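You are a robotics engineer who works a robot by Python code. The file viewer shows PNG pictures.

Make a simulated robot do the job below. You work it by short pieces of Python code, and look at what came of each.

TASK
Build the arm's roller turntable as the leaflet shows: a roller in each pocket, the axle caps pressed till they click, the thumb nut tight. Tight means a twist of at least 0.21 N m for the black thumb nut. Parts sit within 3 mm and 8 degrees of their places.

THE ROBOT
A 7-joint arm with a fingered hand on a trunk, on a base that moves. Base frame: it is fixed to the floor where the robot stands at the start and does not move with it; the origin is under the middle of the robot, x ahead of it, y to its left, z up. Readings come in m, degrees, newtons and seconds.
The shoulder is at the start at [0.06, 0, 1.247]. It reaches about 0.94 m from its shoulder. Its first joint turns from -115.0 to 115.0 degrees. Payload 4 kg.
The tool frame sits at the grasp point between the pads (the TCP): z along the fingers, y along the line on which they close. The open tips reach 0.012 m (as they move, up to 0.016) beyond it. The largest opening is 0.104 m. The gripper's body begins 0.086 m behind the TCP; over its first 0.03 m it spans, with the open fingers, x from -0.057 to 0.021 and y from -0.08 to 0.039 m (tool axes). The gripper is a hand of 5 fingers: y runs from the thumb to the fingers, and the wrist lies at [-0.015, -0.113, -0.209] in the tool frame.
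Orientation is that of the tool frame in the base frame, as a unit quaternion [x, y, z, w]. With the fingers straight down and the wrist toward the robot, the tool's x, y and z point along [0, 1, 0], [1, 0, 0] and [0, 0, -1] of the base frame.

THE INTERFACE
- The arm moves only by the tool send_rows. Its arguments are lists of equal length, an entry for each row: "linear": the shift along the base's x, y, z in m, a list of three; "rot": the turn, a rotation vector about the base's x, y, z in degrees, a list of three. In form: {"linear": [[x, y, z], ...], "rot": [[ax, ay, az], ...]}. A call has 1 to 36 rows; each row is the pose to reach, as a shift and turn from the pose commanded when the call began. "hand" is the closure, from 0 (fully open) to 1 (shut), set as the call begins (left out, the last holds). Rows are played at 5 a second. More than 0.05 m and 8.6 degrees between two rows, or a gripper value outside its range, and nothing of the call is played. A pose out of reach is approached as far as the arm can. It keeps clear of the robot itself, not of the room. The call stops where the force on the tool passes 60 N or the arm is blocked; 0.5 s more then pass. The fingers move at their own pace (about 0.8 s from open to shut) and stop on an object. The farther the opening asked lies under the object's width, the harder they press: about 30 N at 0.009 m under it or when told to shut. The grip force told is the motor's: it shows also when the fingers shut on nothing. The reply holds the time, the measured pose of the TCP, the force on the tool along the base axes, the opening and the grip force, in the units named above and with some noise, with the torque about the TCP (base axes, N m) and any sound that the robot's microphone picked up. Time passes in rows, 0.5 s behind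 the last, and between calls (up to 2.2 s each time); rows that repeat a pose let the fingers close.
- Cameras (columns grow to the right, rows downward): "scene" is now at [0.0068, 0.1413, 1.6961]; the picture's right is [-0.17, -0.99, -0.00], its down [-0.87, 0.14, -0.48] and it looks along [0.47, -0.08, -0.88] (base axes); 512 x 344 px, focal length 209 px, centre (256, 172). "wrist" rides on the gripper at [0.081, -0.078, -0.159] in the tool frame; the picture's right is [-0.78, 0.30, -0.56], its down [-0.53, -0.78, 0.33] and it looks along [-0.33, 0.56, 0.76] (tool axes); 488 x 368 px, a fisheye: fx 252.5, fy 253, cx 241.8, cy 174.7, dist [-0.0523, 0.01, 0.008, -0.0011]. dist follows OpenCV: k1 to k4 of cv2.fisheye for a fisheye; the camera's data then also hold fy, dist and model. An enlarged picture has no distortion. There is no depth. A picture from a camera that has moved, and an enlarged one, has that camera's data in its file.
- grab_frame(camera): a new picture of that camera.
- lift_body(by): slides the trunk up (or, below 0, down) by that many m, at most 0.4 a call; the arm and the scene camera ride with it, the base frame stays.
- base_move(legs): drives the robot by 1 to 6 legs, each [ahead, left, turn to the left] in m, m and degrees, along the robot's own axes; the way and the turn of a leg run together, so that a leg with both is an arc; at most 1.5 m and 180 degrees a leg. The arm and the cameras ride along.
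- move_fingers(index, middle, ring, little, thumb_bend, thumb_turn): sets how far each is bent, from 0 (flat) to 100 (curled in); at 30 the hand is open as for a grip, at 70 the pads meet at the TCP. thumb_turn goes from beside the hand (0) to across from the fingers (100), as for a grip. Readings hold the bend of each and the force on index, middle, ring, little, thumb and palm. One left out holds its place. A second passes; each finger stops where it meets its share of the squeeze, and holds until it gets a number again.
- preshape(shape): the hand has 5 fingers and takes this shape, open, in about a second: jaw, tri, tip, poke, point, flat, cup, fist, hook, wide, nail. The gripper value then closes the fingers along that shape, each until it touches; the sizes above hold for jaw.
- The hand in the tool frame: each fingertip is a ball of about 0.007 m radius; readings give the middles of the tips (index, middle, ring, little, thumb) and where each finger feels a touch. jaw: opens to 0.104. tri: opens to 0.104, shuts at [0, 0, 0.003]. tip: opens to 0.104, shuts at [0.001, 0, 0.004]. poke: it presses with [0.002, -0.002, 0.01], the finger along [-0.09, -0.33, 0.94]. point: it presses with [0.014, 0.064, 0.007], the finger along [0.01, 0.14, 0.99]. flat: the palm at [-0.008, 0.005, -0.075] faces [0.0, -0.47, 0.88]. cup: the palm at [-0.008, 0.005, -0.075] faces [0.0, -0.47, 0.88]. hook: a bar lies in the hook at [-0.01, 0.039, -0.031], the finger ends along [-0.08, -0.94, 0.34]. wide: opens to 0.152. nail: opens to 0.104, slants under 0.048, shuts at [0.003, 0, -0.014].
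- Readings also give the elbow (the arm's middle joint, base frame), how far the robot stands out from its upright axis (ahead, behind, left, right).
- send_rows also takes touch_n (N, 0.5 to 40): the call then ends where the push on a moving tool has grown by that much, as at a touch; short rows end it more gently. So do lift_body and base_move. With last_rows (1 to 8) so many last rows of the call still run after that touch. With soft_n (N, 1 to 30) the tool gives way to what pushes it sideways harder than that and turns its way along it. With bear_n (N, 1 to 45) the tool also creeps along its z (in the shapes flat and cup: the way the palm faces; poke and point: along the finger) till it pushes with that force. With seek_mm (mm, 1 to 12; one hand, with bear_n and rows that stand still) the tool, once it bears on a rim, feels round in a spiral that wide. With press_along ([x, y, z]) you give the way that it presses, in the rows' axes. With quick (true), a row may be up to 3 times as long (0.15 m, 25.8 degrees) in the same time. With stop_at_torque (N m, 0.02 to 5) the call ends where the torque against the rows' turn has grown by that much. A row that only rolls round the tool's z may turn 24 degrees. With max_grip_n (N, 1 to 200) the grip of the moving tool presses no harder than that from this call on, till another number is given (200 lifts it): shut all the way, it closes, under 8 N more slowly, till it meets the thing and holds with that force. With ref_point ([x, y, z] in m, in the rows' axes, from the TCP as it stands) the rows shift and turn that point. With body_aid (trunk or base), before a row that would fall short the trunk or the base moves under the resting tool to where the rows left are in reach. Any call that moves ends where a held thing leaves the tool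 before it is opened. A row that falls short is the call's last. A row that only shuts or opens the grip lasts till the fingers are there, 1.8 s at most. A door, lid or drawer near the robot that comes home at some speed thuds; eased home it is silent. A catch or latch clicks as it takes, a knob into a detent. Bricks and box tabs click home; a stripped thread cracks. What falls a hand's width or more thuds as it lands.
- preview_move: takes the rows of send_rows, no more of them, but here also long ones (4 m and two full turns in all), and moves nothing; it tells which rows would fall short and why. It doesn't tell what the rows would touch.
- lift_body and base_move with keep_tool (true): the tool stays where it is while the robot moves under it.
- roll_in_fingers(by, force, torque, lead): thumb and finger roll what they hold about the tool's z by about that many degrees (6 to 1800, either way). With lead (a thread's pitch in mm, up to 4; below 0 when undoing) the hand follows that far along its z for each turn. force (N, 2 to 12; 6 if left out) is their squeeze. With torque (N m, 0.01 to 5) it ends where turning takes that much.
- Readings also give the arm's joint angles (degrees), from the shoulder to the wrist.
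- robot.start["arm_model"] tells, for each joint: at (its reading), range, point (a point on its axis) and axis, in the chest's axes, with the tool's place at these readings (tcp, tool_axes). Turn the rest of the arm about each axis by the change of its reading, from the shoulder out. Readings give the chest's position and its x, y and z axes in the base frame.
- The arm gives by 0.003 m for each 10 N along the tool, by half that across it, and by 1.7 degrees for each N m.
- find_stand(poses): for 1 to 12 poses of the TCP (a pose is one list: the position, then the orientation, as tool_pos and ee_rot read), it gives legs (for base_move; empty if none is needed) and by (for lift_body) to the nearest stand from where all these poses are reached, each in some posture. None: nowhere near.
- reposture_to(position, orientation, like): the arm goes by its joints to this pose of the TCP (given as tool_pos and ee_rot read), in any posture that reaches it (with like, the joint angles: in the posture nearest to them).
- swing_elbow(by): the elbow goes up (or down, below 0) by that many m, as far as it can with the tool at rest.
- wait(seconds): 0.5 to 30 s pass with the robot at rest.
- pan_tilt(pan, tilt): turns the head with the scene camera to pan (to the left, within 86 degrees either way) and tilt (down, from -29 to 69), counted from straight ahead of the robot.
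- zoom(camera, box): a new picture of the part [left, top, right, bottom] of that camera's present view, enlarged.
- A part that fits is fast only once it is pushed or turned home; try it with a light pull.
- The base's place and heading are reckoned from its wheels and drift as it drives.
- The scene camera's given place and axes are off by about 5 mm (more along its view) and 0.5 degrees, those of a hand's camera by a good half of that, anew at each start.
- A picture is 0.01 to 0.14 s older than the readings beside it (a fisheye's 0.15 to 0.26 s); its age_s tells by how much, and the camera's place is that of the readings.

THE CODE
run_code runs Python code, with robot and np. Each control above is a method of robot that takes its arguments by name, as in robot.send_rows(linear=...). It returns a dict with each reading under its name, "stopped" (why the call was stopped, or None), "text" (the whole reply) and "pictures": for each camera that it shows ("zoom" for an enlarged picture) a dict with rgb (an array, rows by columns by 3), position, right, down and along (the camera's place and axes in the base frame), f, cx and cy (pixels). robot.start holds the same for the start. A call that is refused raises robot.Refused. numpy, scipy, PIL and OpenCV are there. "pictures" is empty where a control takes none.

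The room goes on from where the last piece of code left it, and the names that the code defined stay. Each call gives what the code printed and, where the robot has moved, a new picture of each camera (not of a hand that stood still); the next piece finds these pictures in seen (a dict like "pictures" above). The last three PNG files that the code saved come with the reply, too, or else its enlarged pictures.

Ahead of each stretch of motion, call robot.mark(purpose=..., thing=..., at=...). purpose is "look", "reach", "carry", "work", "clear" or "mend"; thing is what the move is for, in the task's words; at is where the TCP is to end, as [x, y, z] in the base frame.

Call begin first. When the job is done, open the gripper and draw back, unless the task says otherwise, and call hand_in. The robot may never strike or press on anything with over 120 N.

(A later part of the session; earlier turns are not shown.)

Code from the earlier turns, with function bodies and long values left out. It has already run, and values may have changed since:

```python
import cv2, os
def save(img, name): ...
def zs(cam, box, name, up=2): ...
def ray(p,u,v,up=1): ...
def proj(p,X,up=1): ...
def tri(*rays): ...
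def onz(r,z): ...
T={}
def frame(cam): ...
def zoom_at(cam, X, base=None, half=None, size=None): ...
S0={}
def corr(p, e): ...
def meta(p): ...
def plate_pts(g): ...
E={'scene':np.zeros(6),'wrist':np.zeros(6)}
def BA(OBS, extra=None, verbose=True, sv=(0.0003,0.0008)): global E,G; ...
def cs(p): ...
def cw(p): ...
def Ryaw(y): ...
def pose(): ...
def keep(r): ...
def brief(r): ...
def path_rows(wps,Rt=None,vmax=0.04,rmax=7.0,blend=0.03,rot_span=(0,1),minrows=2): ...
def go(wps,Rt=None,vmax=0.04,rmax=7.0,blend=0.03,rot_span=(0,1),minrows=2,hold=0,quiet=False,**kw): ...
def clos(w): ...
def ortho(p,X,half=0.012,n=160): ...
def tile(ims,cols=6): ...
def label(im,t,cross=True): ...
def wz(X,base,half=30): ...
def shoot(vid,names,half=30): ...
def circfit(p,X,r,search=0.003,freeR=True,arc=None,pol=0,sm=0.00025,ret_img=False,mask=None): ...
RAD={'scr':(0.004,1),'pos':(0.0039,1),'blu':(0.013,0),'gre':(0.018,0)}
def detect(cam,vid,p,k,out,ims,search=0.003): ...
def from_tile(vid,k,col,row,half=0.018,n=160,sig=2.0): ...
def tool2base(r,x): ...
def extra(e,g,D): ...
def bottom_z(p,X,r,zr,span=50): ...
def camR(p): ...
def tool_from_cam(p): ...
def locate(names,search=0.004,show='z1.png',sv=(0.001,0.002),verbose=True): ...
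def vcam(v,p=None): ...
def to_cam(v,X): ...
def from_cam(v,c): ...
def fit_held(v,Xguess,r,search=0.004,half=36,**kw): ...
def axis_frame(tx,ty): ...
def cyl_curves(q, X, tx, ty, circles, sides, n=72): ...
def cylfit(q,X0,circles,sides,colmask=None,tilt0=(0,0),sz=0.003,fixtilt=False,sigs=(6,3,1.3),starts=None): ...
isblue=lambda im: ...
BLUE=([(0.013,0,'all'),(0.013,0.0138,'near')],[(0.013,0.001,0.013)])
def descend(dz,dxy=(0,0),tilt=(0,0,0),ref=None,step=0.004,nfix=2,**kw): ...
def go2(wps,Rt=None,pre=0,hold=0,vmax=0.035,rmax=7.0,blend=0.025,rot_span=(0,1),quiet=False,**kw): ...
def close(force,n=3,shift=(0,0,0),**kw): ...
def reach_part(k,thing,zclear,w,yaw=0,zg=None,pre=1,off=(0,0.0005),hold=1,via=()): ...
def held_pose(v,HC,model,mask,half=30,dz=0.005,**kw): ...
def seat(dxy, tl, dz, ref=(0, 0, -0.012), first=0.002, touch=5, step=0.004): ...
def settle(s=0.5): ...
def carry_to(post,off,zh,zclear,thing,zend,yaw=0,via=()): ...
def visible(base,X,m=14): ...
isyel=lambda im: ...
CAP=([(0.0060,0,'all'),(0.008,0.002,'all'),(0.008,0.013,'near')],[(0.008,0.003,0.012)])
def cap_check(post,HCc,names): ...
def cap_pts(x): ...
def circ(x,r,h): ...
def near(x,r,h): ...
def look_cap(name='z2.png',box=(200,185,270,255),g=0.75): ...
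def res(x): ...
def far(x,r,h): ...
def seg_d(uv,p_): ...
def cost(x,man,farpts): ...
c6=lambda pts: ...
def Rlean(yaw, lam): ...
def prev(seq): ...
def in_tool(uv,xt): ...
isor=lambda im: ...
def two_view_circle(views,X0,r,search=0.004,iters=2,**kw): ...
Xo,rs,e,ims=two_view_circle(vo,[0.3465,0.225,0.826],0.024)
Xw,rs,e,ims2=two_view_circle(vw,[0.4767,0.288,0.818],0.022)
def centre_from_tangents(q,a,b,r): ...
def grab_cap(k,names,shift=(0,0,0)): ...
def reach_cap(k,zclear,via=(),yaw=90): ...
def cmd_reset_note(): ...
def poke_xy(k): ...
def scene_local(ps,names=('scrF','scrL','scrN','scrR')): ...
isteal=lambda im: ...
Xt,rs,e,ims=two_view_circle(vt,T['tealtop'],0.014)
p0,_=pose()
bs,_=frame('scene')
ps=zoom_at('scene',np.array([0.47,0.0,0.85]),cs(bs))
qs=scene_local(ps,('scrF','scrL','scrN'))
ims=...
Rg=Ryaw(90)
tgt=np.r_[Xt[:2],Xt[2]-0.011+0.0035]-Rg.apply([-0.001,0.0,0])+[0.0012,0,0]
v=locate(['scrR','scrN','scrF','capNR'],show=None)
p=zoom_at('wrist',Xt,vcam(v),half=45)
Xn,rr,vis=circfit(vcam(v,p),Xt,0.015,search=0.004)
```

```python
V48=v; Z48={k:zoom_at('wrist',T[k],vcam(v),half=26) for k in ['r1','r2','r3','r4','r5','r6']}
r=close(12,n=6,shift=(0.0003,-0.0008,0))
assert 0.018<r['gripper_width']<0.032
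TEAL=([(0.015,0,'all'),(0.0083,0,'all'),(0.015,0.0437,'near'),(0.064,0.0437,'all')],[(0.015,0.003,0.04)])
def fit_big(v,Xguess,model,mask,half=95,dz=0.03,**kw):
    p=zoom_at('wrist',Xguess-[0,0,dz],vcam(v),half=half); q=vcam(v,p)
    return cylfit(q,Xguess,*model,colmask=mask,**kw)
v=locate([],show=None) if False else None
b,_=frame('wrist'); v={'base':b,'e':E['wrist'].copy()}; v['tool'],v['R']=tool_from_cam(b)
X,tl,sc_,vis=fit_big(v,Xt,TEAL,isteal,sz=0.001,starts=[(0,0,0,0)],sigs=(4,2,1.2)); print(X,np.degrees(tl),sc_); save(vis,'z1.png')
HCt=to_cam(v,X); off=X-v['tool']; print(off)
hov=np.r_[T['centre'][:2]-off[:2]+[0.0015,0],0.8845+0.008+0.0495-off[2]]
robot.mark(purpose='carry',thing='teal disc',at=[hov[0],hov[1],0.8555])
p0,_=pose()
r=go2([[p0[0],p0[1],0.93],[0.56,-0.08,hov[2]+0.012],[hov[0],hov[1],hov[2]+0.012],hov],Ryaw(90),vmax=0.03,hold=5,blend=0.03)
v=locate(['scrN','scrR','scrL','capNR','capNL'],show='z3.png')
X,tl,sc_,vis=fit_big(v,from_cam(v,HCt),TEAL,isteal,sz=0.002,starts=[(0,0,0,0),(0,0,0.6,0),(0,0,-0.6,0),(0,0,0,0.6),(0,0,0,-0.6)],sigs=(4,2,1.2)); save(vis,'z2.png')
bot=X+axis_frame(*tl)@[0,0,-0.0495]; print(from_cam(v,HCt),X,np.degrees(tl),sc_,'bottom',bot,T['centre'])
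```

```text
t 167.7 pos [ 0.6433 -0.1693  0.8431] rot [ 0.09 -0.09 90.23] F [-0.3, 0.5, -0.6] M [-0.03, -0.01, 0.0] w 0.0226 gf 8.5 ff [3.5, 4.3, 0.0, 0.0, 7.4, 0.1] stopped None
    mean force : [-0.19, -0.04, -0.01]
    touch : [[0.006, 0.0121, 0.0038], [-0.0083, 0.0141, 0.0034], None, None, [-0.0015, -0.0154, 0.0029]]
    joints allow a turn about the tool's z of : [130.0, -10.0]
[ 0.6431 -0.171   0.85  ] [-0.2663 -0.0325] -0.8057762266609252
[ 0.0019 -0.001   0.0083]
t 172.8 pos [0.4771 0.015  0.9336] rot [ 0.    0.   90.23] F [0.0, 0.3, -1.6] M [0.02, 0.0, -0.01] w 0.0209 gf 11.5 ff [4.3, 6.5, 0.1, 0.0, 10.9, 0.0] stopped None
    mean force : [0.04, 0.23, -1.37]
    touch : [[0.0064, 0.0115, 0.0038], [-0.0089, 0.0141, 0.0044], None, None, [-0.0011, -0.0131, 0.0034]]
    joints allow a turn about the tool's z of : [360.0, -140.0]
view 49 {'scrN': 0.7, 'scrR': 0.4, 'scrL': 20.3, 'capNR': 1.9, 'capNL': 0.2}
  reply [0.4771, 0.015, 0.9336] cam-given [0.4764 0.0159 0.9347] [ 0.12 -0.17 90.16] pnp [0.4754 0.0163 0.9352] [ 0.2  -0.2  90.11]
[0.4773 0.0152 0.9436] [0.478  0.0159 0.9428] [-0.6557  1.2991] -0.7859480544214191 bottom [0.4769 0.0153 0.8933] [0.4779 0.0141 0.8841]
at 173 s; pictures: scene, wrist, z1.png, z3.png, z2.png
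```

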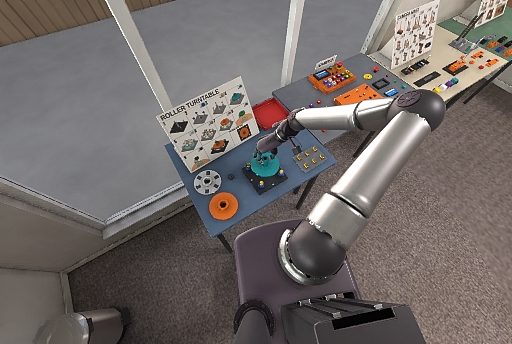

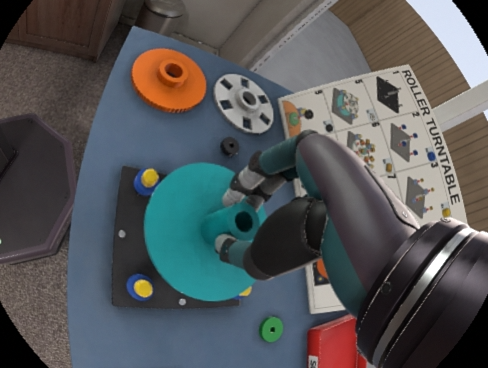

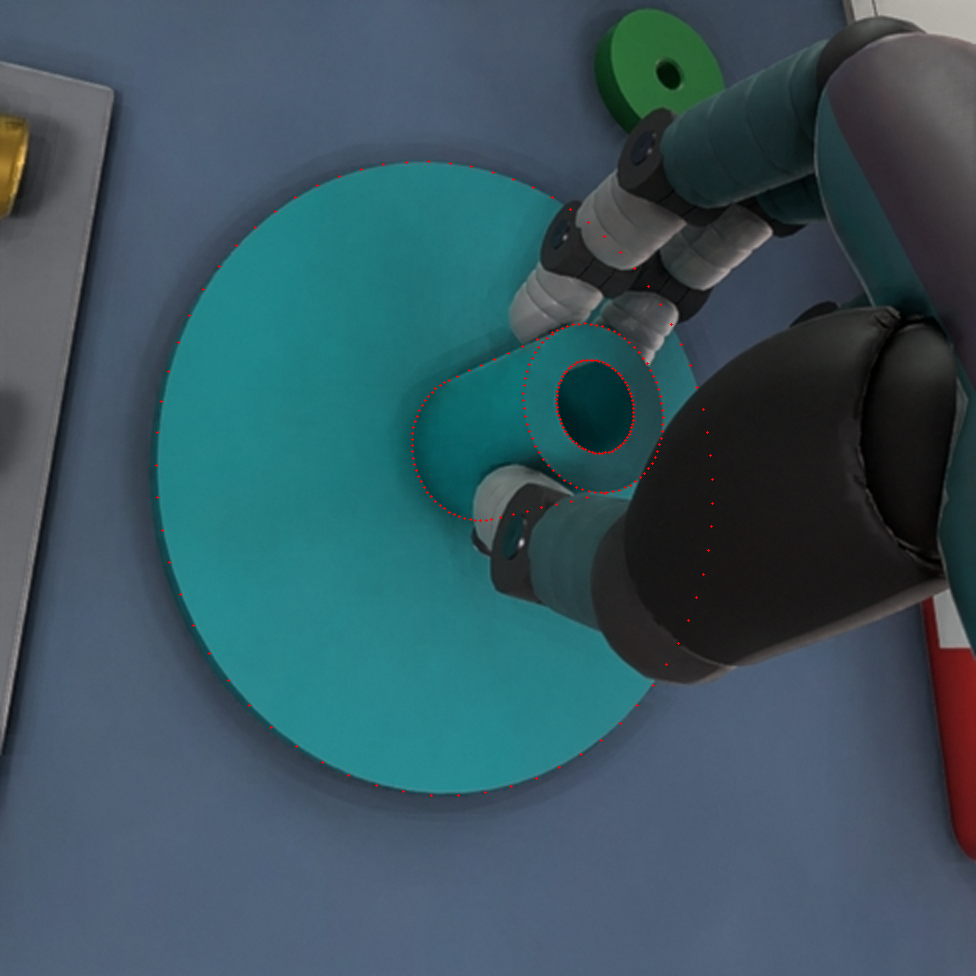

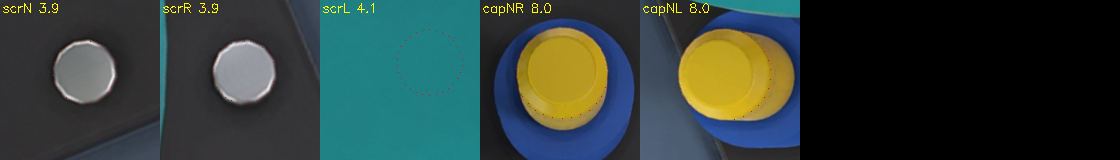

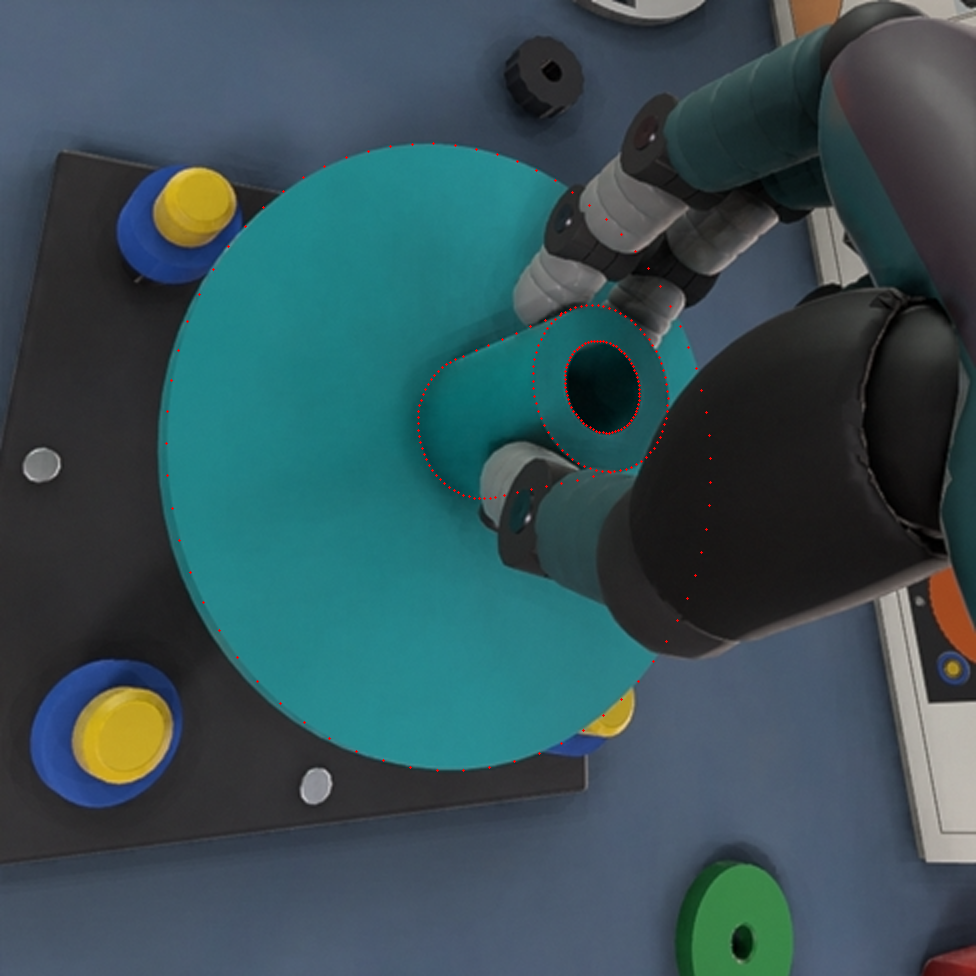

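```python
robot.mark(purpose='carry',thing='teal disc',at=[0.478,0.014,0.854])
r=seat((0.001,-0.0012),tl,-(bot[2]-0.8145)-0.002,ref=bot-v['tool'],touch=4.5,step=0.004,first=0.004)
```

```text
t 177.7 pos [0.4768 0.015  0.8544] rot [-0.54 -1.62 90.11] F [-0.3, 1.2, 2.0] M [0.01, 0.01, -0.02] w 0.0204 gf 11.7 ff [4.5, 7.5, 0.0, 0.0, 10.6, 0.0] stopped None
    touch : [[0.0058, 0.0115, 0.0042], [-0.0086, 0.014, 0.0043], None, None, [-0.0003, -0.0148, 0.0025]]
    joints allow a turn about the tool's z of : [360.0, -140.0]
at 178 s; pictures: scene, wrist
```

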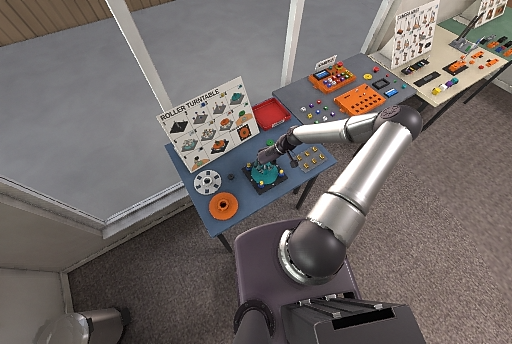

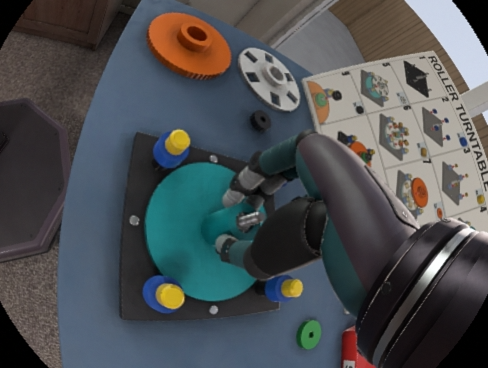

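```python
o=ortho(cs(S0['white']),np.r_[Xw[:2],0.8068],0.07,700); save(o,'z1.png')
ims=[]
for k in ['r1','r2','r3','r4','r5','r6']:
    ims.append(label(ortho(cw(Z48[k]),np.r_[T[k][:2],0.8165],0.024,320),k))
save(tile(ims,3),'z2.png')
print([(k,T[k]) for k in Z48])
p5=robot.zoom(camera='scene',box=[176,124,212,156])['pictures']['zoom']
save(cv2.resize(p5['rgb'],None,fx=2,fy=2,interpolation=cv2.INTER_CUBIC),'z3.png')
```

```text
[('r1', array([ 0.5311, -0.1734,  0.8162])), ('r2', array([ 0.5503, -0.2193,  0.8162])), ('r3', array([ 0.5694, -0.2657,  0.8162])), ('r4', array([ 0.4818, -0.1948,  0.8162])), ('r5', array([ 0.501 , -0.2408,  0.8162])), ('r6', array([ 0.5203, -0.2871,  0.8162]))]
at 178 s; pictures: z1.png, z2.png, z3.png
```

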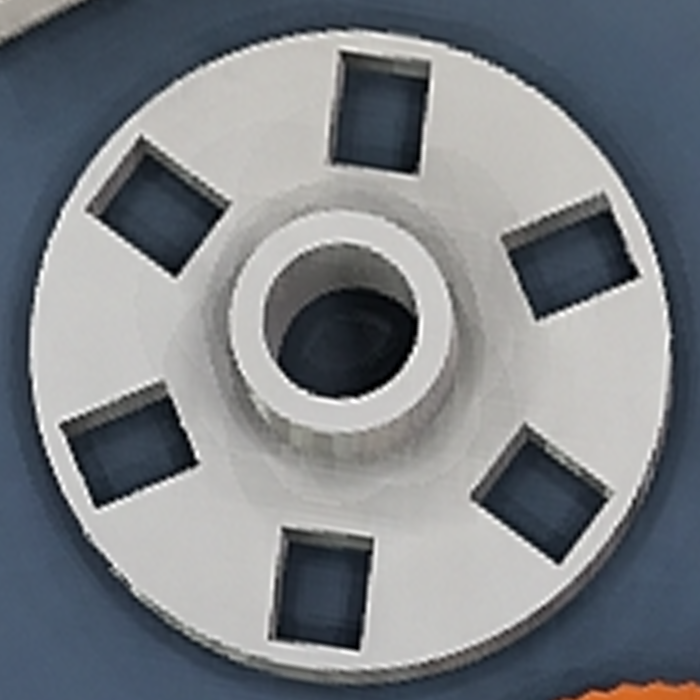

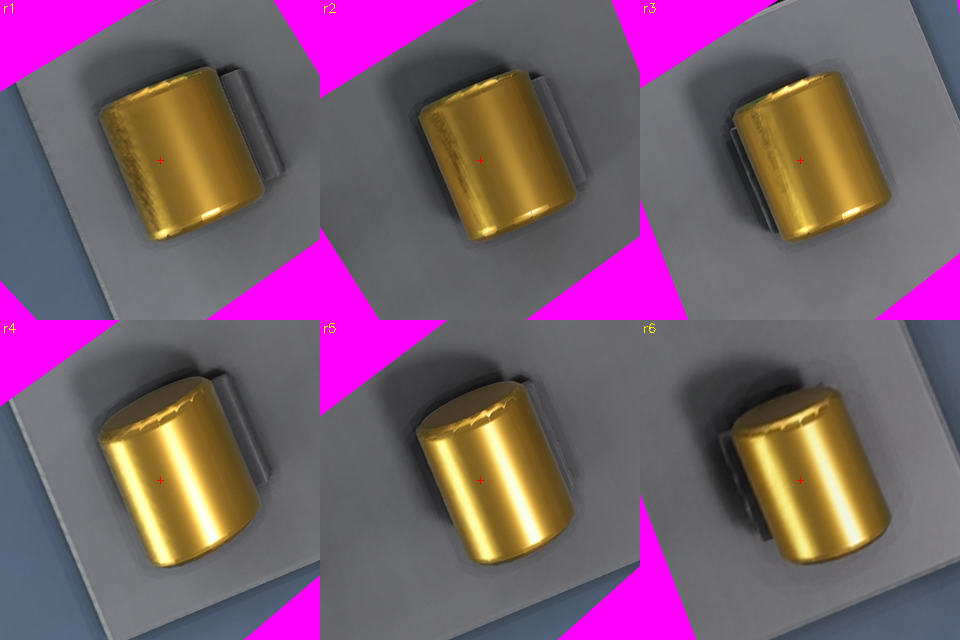

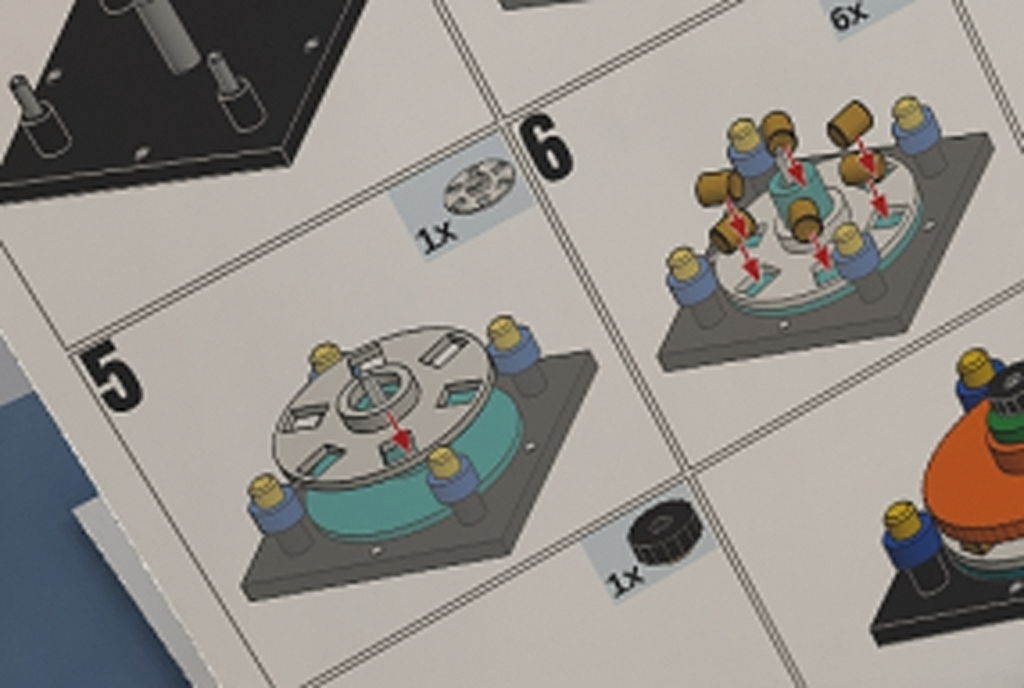

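```python
T['white']=Xw.copy(); T['orange']=Xo.copy()
Rg=Ryaw(90); p0,_=pose()
tgt=np.r_[Xw[:2],0.8068+0.0082+0.0035]-Rg.apply([-0.001,-0.0005,0])+[0.0012,0.0005,0]
prev([(p0+[0,0,0.05],Rg),(tgt+[0,0,0.08],Rg),(tgt,Rg)])
robot.mark(purpose='reach',thing='white cage',at=tgt.tolist())
r=go2([[p0[0],p0[1],0.915],[tgt[0],tgt[1]-0.02,0.90],[tgt[0],tgt[1],0.85],tgt+[0,0,0.004]],Rg,pre=1,hold=4,vmax=0.04,hand=clos(0.062))
def plainview():
    b,_=frame('wrist'); v={'base':b,'e':E['wrist'].copy()}; v['tool'],v['R']=tool_from_cam(b); return v
v=plainview()
iswhite=lambda im:(im.min(-1)>95)&(im.max(-1)-im.min(-1)<28)
WHITE=([(0.022,0,'all'),(0.0155,0,'all'),(0.064,0.0107,'all')],[])
X,tl,sc_,vis=fit_big(v,Xw,WHITE,iswhite,dz=0.01,half=100,sz=0.002,fixtilt=True,starts=[(0,0,0,0)],sigs=(4,2,1.2)); print(X,sc_,'in tool',v['R'].inv().apply(X-v['tool'])); save(vis,'z1.png')
```

```text
every row is in reach
fingertips at the last pose, as now bent (base frame): [[0.47, 0.305, 0.814], [0.488, 0.308, 0.814], [0.504, 0.285, 0.884], [0.516, 0.283, 0.888], [0.479, 0.27, 0.815]]
t 183.1 pos [0.4787 0.2886 0.8221] rot [-0.09  0.09 89.77] F [0.2, -1.0, 0.0] M [0.03, -0.02, 0.04] w 0.0642 gf 0.0 ff [0.0, 0.1, 0.1, 0.0, 0.1, 0.0] stopped None
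    mean force : [0.11, 0.06, -0.16]
    joints allow a turn about the tool's z of : [360.0, -140.0]
[0.4792 0.288  0.8178] -0.8669661768686382 in tool [-0.0008  0.      0.0042]
at 183 s; pictures: scene, wrist, z1.png
```

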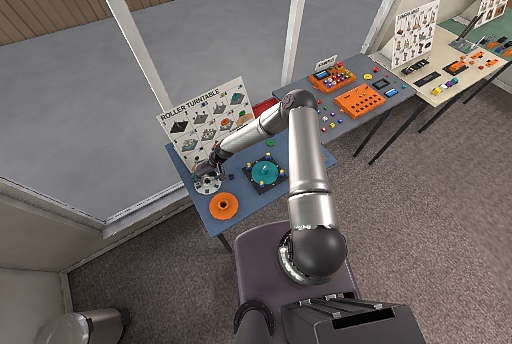

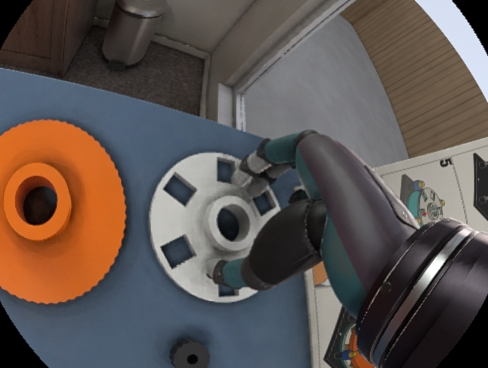

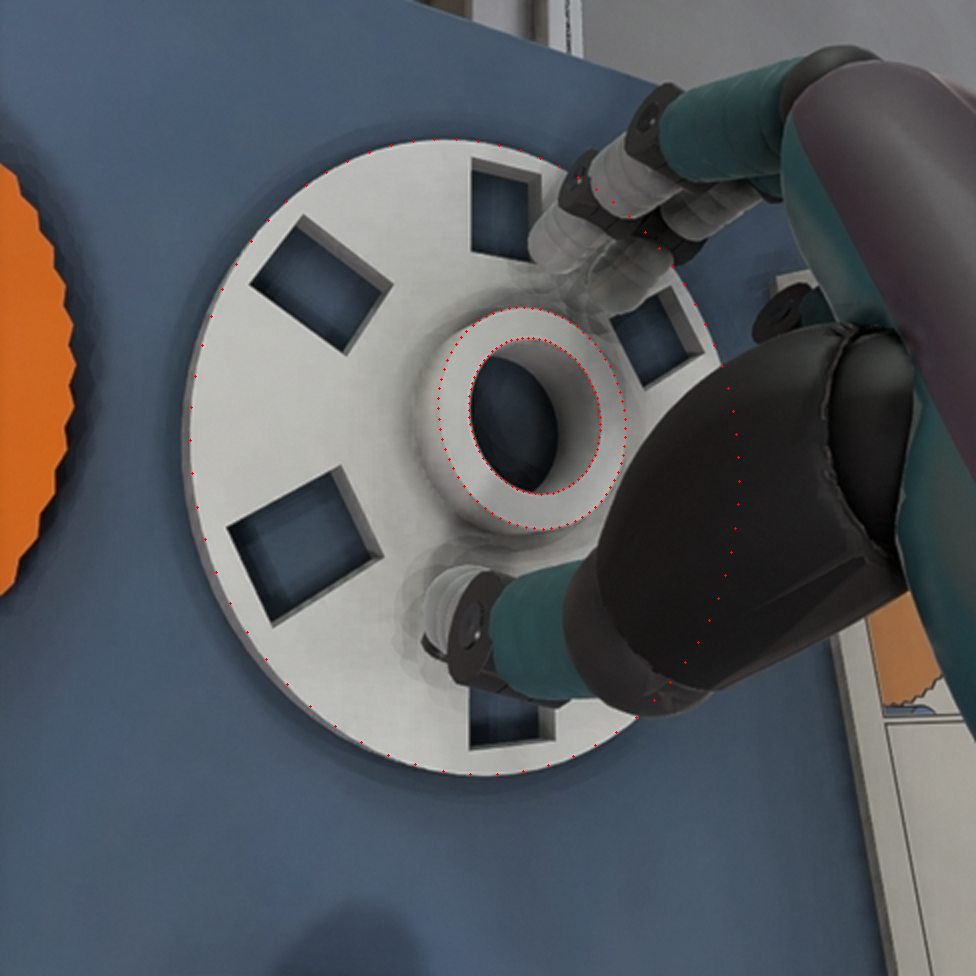

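```python
r=close(11,n=7,shift=(0,0,-0.004))
assert 0.03<r['gripper_width']<0.046
v=plainview()
X,tl,sc_,vis=fit_big(v,np.r_[X[:2],0.8175],WHITE,iswhite,dz=0.01,half=100,sz=0.002,starts=[(0,0,0,0)],sigs=(4,2,1.2)); print(X,np.degrees(tl),sc_,'in tool',v['R'].inv().apply(X-v['tool']))
HCw=to_cam(v,X); off=X-v['tool']
hov=np.r_[T['centre'][:2]-off[:2]+[0.0015,-0.0005],0.8845+0.007+0.0153-off[2]]
robot.mark(purpose='carry',thing='white cage',at=[hov[0],hov[1],0.836])
p0,_=pose()
r=go2([[p0[0],p0[1],0.90],[hov[0],hov[1]+0.13,hov[2]+0.01],[hov[0],hov[1],hov[2]+0.01],hov],Ryaw(90),vmax=0.03,hold=5,blend=0.03)
v=locate(['scrN','scrR','capNR','capNL'],show='z3.png')
X,tl,sc_,vis=fit_big(v,from_cam(v,HCw),WHITE,iswhite,dz=0.01,half=100,sz=0.002,starts=[(0,0,0,0),(0,0,0.6,0),(0,0,-0.6,0),(0,0,0,0.6),(0,0,0,-0.6)],sigs=(4,2,1.2)); save(vis,'z2.png')
bot=X+axis_frame(*tl)@[0,0,-0.0153]; print(from_cam(v,HCw),X,np.degrees(tl),sc_,'bottom',bot,T['centre'])
```

```text
t 185.1 pos [0.4792 0.2878 0.8181] rot [-0.09  0.09 89.77] F [-0.8, 0.0, 1.7] M [-0.04, 0.0, -0.02] w 0.0358 gf 10.8 ff [5.5, 5.4, 0.1, 0.1, 11.0, 0.0] stopped None
    mean force : [0.12, 0.3, 1.79]
    touch : [[0.0081, 0.0187, 0.0034], [-0.0085, 0.0196, 0.0032], None, None, [-0.0008, -0.025, 0.004]]
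    joints allow a turn about the tool's z of : [360.0, -140.0]
[0.4788 0.2856 0.8158] [-0.7444 -1.5588] -0.8095478253427026 in tool [-0.0008 -0.0024  0.0013]
t 190.1 pos [0.4788 0.0161 0.9071] rot [-0.09  0.09 89.77] F [0.7, -0.5, -1.7] M [0.0, 0.02, 0.01] w 0.0357 gf 11.1 ff [5.2, 5.5, 0.0, 0.0, 10.2, 0.0] stopped None
    mean force : [0.1, 0.01, -0.95]
    touch : [[0.0075, 0.0177, 0.0041], [-0.0078, 0.0182, 0.0042], None, None, [-0.0007, -0.0238, 0.0032]]
    joints allow a turn about the tool's z of : [360.0, -140.0]
view 50 {'scrN': 0.3, 'scrR': 0.8, 'capNR': 1.6, 'capNL': 0.5}
  reply [0.4788, 0.0161, 0.9071] cam-given [0.4786 0.0176 0.9079] [-0.19  0.02 89.8 ] pnp [0.4773 0.0159 0.9085] [-0.13  0.03 89.75]
[0.478  0.0135 0.9072] [0.4775 0.013  0.9077] [-1.0638  0.3738] -0.8177191863731117 bottom [0.4774 0.0127 0.8924] [0.4779 0.0141 0.8841]
at 190 s; pictures: scene, wrist, z3.png, z2.png
```

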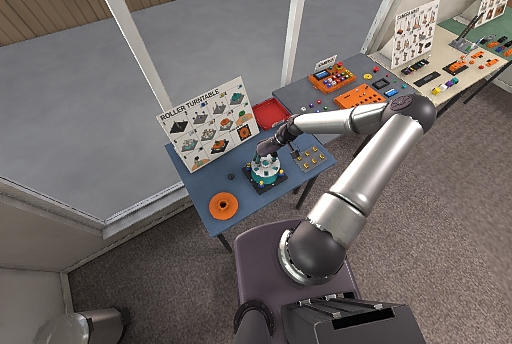

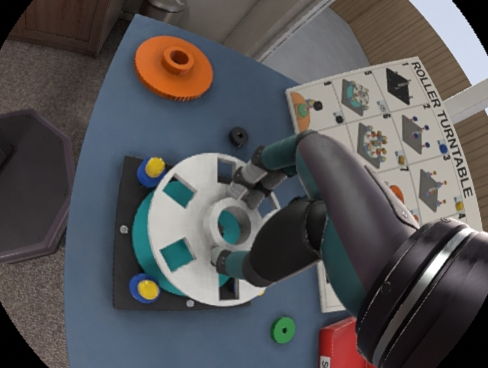

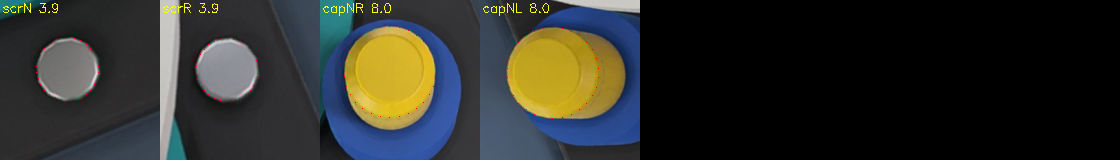

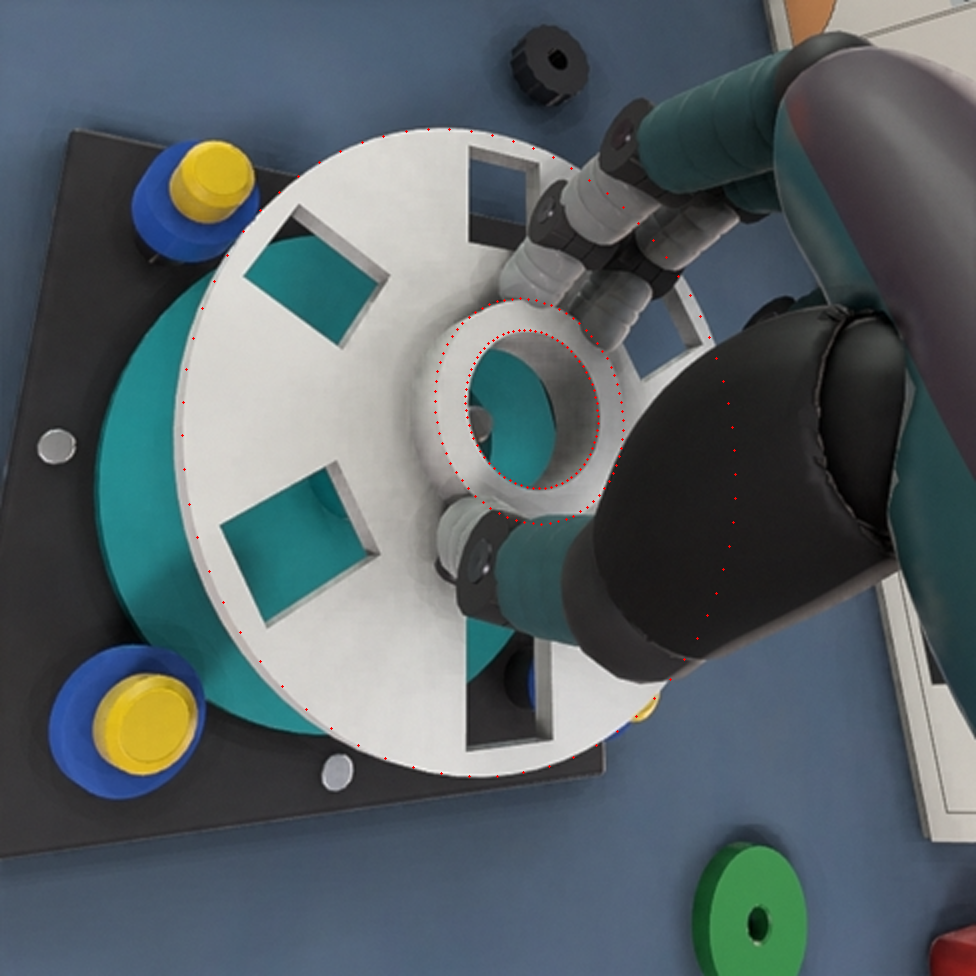

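```python
robot.mark(purpose='carry',thing='white cage',at=[0.4793,0.0174,0.836])
r=seat((0.0005,0.0012),tl,-(bot[2]-0.8205)-0.002,ref=bot-v['tool'],touch=4,step=0.004,first=0.004)
```

```text
t 192.7 pos [0.4788 0.0178 0.8804] rot [ 0.63 -0.63 89.77] F [0.6, 0.9, 1.1] M [-0.03, 0.02, 0.0] w 0.036 gf 10.8 ff [5.5, 6.0, 0.0, 0.0, 10.9, 0.0] stopped stopped in row 10: the force on the tool changed by as much as was asked; the commanded pose now lies on the row's line, as far along as the tool got
    touch : [[0.0075, 0.0181, 0.0037], [-0.0077, 0.0184, 0.0037], None, None, [-0.0003, -0.0239, 0.0033]]
    joints allow a turn about the tool's z of : [360.0, -140.0]
    stopped in row 10 : the force on the tool changed by as much as was asked; the commanded pose now lies on the row's line, as far along as the tool got
at 193 s; pictures: scene, wrist
```

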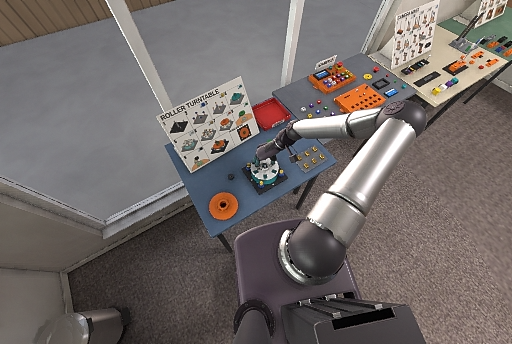

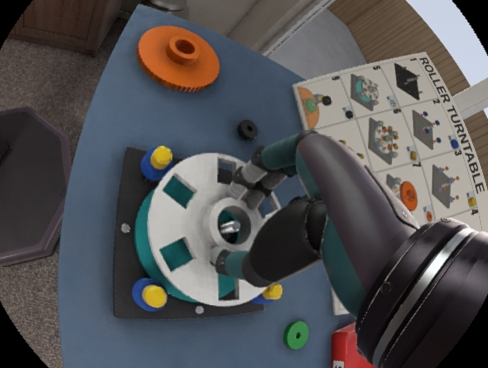

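```python
v=locate(['scrN','scrR','capNR','capNL'],show=None)
X,tl,sc_,vis=fit_big(v,from_cam(v,HCw),WHITE,iswhite,dz=0.01,half=100,sz=0.002,starts=[(0,0,0,0),(0,0,0.6,0),(0,0,-0.6,0),(0,0,0,0.6),(0,0,0,-0.6)],sigs=(4,2,1.2))
bot=X+axis_frame(*tl)@[0,0,-0.0153]; print(X,np.degrees(tl),sc_,'bottom',bot,T['centre'])
p=zoom_at('wrist',bot+[0,0,0.005],vcam(v),half=30); q=vcam(v,p)
o=ortho(q,np.r_[T['centre'][:2],0.8642],0.022,880); o=np.ascontiguousarray((255*(o/255.)**0.7).astype(np.uint8))
for rad,col in [(0.015,(255,0,0)),(0.0083,(255,0,0))]:
    for a in np.linspace(0,2*np.pi,90): o[int(440+rad/0.00005*np.cos(a)),int(440+rad/0.00005*np.sin(a))]=col; cv2.circle(o,(int(440+rad/0.00005*np.sin(a)),int(440+rad/0.00005*np.cos(a))),1,col,-1)
save(o,'z1.png')
bs,_=frame('scene')
ps=zoom_at('scene',np.array([0.47,0.01,0.85]),cs(bs)); save(cv2.resize(ps['rgb'],None,fx=2,fy=2,interpolation=cv2.INTER_CUBIC),'z2.png')
qs=scene_local(ps,('scrL','scrN'))
X2,t2,s2,vis=cylfit(qs,X,*WHITE,colmask=iswhite,sz=0.0005,starts=[(0,0,0,0)],sigs=(2,1)); print('scene',X2,np.degrees(t2),s2,X2+axis_frame(*t2)@[0,0,-0.0153])
```

```text
view 51 {'scrN': 0.6, 'scrR': 0.3, 'capNR': 1.6, 'capNL': 0.7}
  reply [0.4788, 0.0178, 0.8804] cam-given [0.4793 0.0187 0.8802] [ 0.5  -0.74 89.87] pnp [0.4781 0.0185 0.8807] [ 0.57 -0.74 89.83]
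[0.478  0.0156 0.8799] [-0.1739 -0.5775] -0.8153890328748394 bottom [0.4782 0.0156 0.8646] [0.4779 0.0141 0.8841]
scene offset [-0.0808  0.1889  0.    ] [0.0026 0.0106 0.    ]
scene [0.4778 0.0152 0.8802] [-1.8585  1.4979] -0.7632320755041728 [0.4774 0.0147 0.8649]
at 193 s; pictures: z1.png, z2.png
```

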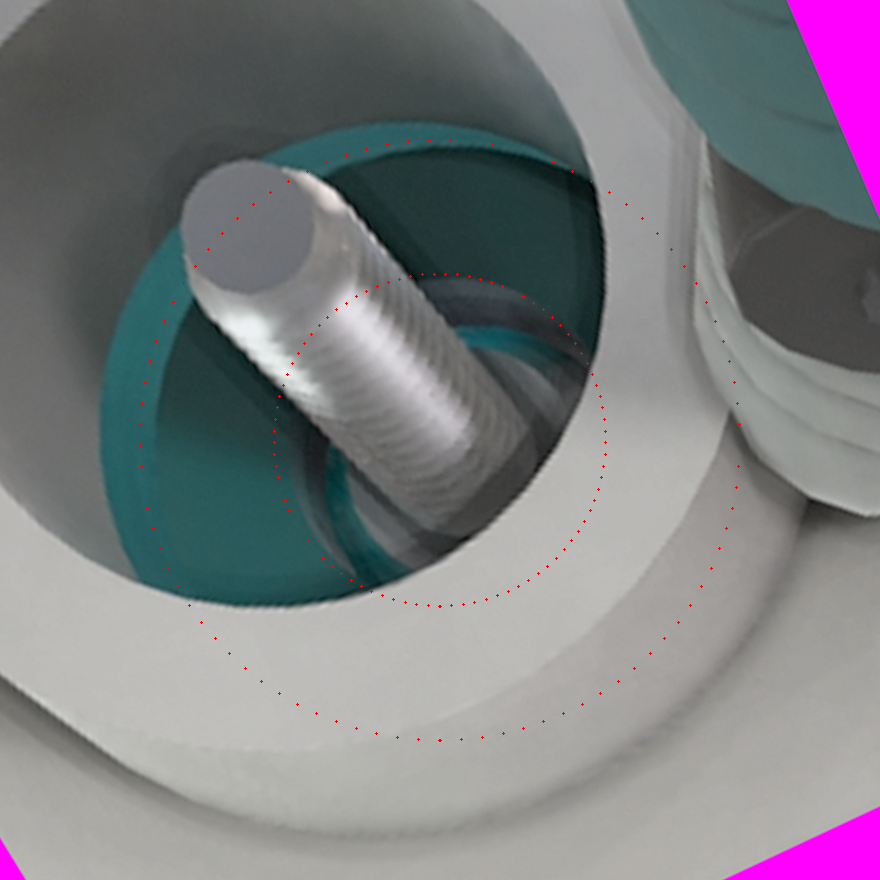

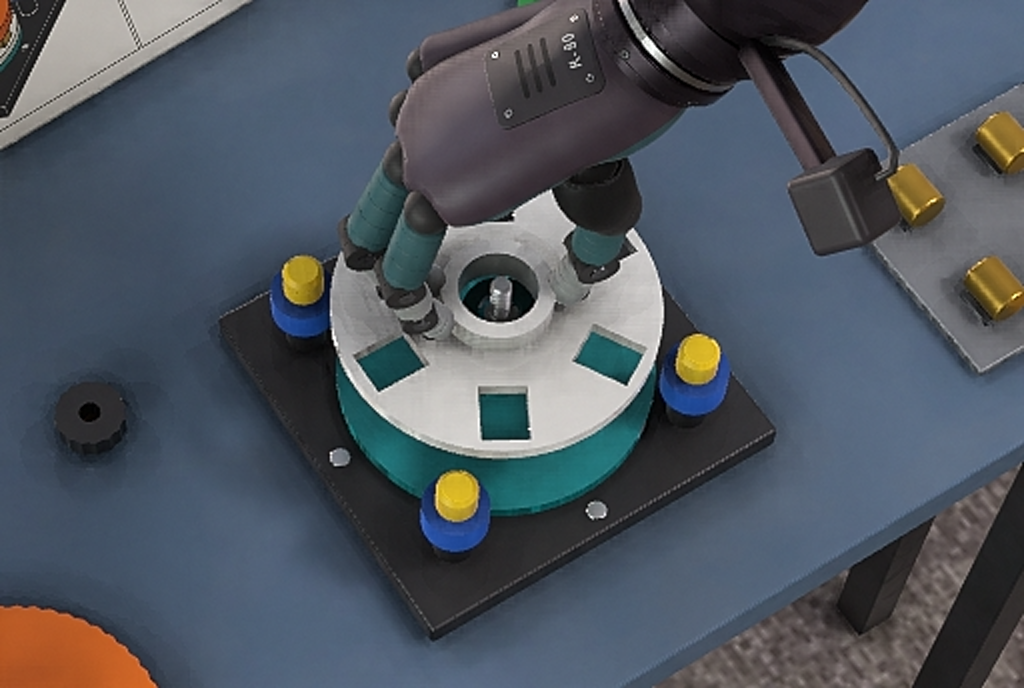

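```python
robot.mark(purpose='carry',thing='white cage',at=[0.4786,0.016,0.836])
L=[[-0.0002,-0.0012,0.0005],[-0.0003,-0.002,0.0003],[-0.0003,-0.002,-0.001],[-0.0003,-0.0019,-0.003]]+[[-0.0003,-0.0017,z] for z in np.linspace(-0.006,-0.046,12)]
r=keep(robot.send_rows(linear=np.array(L).tolist(),rot=[[0,0,0]]*len(L),touch_n=5)); brief(r)
```

```text
t 196.3 pos [0.4797 0.0163 0.8366] rot [ 0.63 -0.63 89.77] F [-1.0, -0.3, 4.2] M [-0.22, 0.06, 0.03] w 0.0352 gf 10.5 ff [5.4, 6.2, 0.1, 0.0, 15.5, 0.0] stopped None
    touch : [[0.0066, 0.0184, 0.0045], [-0.007, 0.0191, 0.0035], None, None, [0.0008, -0.0272, 0.0063]]
    joints allow a turn about the tool's z of : [300.0, -130.0]
at 196 s; pictures: scene, wrist
```

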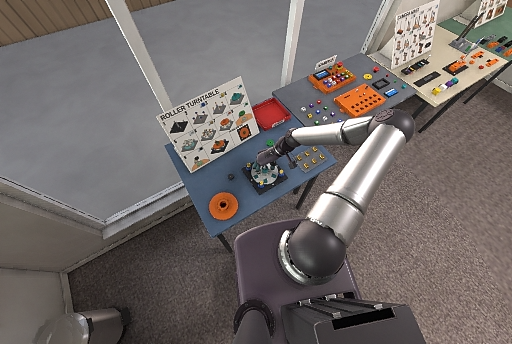

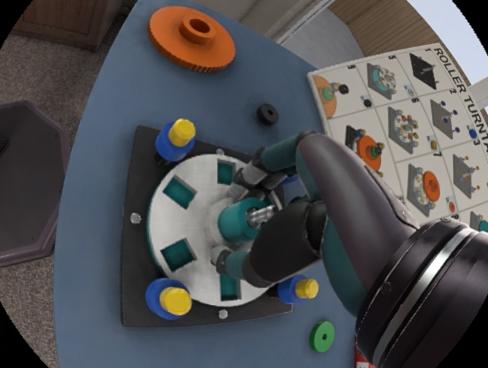

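```python
p0,_=pose()
CEN=T['centre'][:2].copy(); LAM=12
def pocket(phi): return CEN+0.048*np.array([np.cos(np.radians(phi)),np.sin(np.radians(phi))])
Rp=Rlean(112.6,LAM)
for phi,yaw in [(-7.4,82.6),(172.6,82.6),(52.6,142.6),(232.6,142.6),(112.6,22.6),(292.6,22.6)]:
    print(phi,yaw,end=' '); 
    r_=robot.preview_move(linear=[list(np.array([0.569,-0.266,0.82])-p0),list(np.r_[pocket(phi),0.9]-p0),list(np.r_[pocket(phi),0.836]-p0)],rot=[list((R*pose()[1].inv()).as_rotvec(degrees=True)) for R in (Rp,Rlean(yaw,LAM),Rlean(yaw,LAM))]); print(r_['text'].split('\n')[0])
robot.mark(purpose='reach',thing='roller',at=[0.531,-0.173,0.822])
r=go2([[p0[0],p0[1],0.925],[0.52,-0.15,0.91],[0.531,-0.173,0.875]],Rp,pre=1,vmax=0.035,rot_span=(0.35,0.95),hand=clos(0.058))
r=keep(robot.preshape(shape='tip'))
r=go2([[0.531,-0.173,0.845]],Rp,vmax=0.015,hold=4,hand=clos(0.032)); print(r['fingertips'])
vh=plainview()
pzh=look_cap('z1.png',(170,130,330,300),0.8)
bs,_=frame('scene')
psh=zoom_at('scene',np.array([0.52,-0.16,0.88]),cs(bs)); save(cv2.resize(psh['rgb'],None,fx=2,fy=2,interpolation=cv2.INTER_CUBIC),'z2.png')
ps=zoom_at('scene',np.array([0.47,0.01,0.84]),cs(bs)); qs=scene_local(ps,('scrL','scrN','scrR'))
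o=ortho(qs,np.r_[CEN,0.8252],0.07,700); save(o,'z3.png')
```

```text
-7.4 82.6 every row is in reach
172.6 82.6 every row is in reach
52.6 142.6 every row is in reach
232.6 142.6 every row is in reach
112.6 22.6 every row is in reach
292.6 22.6 every row is in reach
t 201.3 pos [ 0.5304 -0.174   0.8747] rot [ -7.68 -12.29 112.49] F [-0.3, 0.8, -0.8] M [-0.03, -0.01, -0.02] w 0.0593 gf 0.0 ff [0.0, 0.0, 0.1, 0.0, 0.1, 0.0] stopped None
    joints allow a turn about the tool's z of : [290.0, -70.0]
t 204.3 pos [ 0.5304 -0.1723  0.843 ] rot [ -7.75 -11.58 111.91] F [-0.4, -0.5, -0.1] M [-0.01, -0.01, 0.04] w 0.0301 gf 0.0 ff [0.0, 0.0, 0.1, 0.1, 0.1, 0.0] stopped None
    mean force : [0.16, -0.01, -0.13]
    joints allow a turn about the tool's z of : [230.0, -70.0]
[[-0.0002, 0.0232, 0.0039], [-0.009, -0.0042, -0.0482], [-0.0252, -0.0064, -0.0559], [-0.0365, -0.0084, -0.0615], [-0.0006, -0.0242, 0.0035]]
scene offset [-0.0002 -0.0142  0.    ] [0.0688 0.1638 0.    ]
at 204 s; pictures: scene, wrist, z1.png, z2.png, z3.png
```

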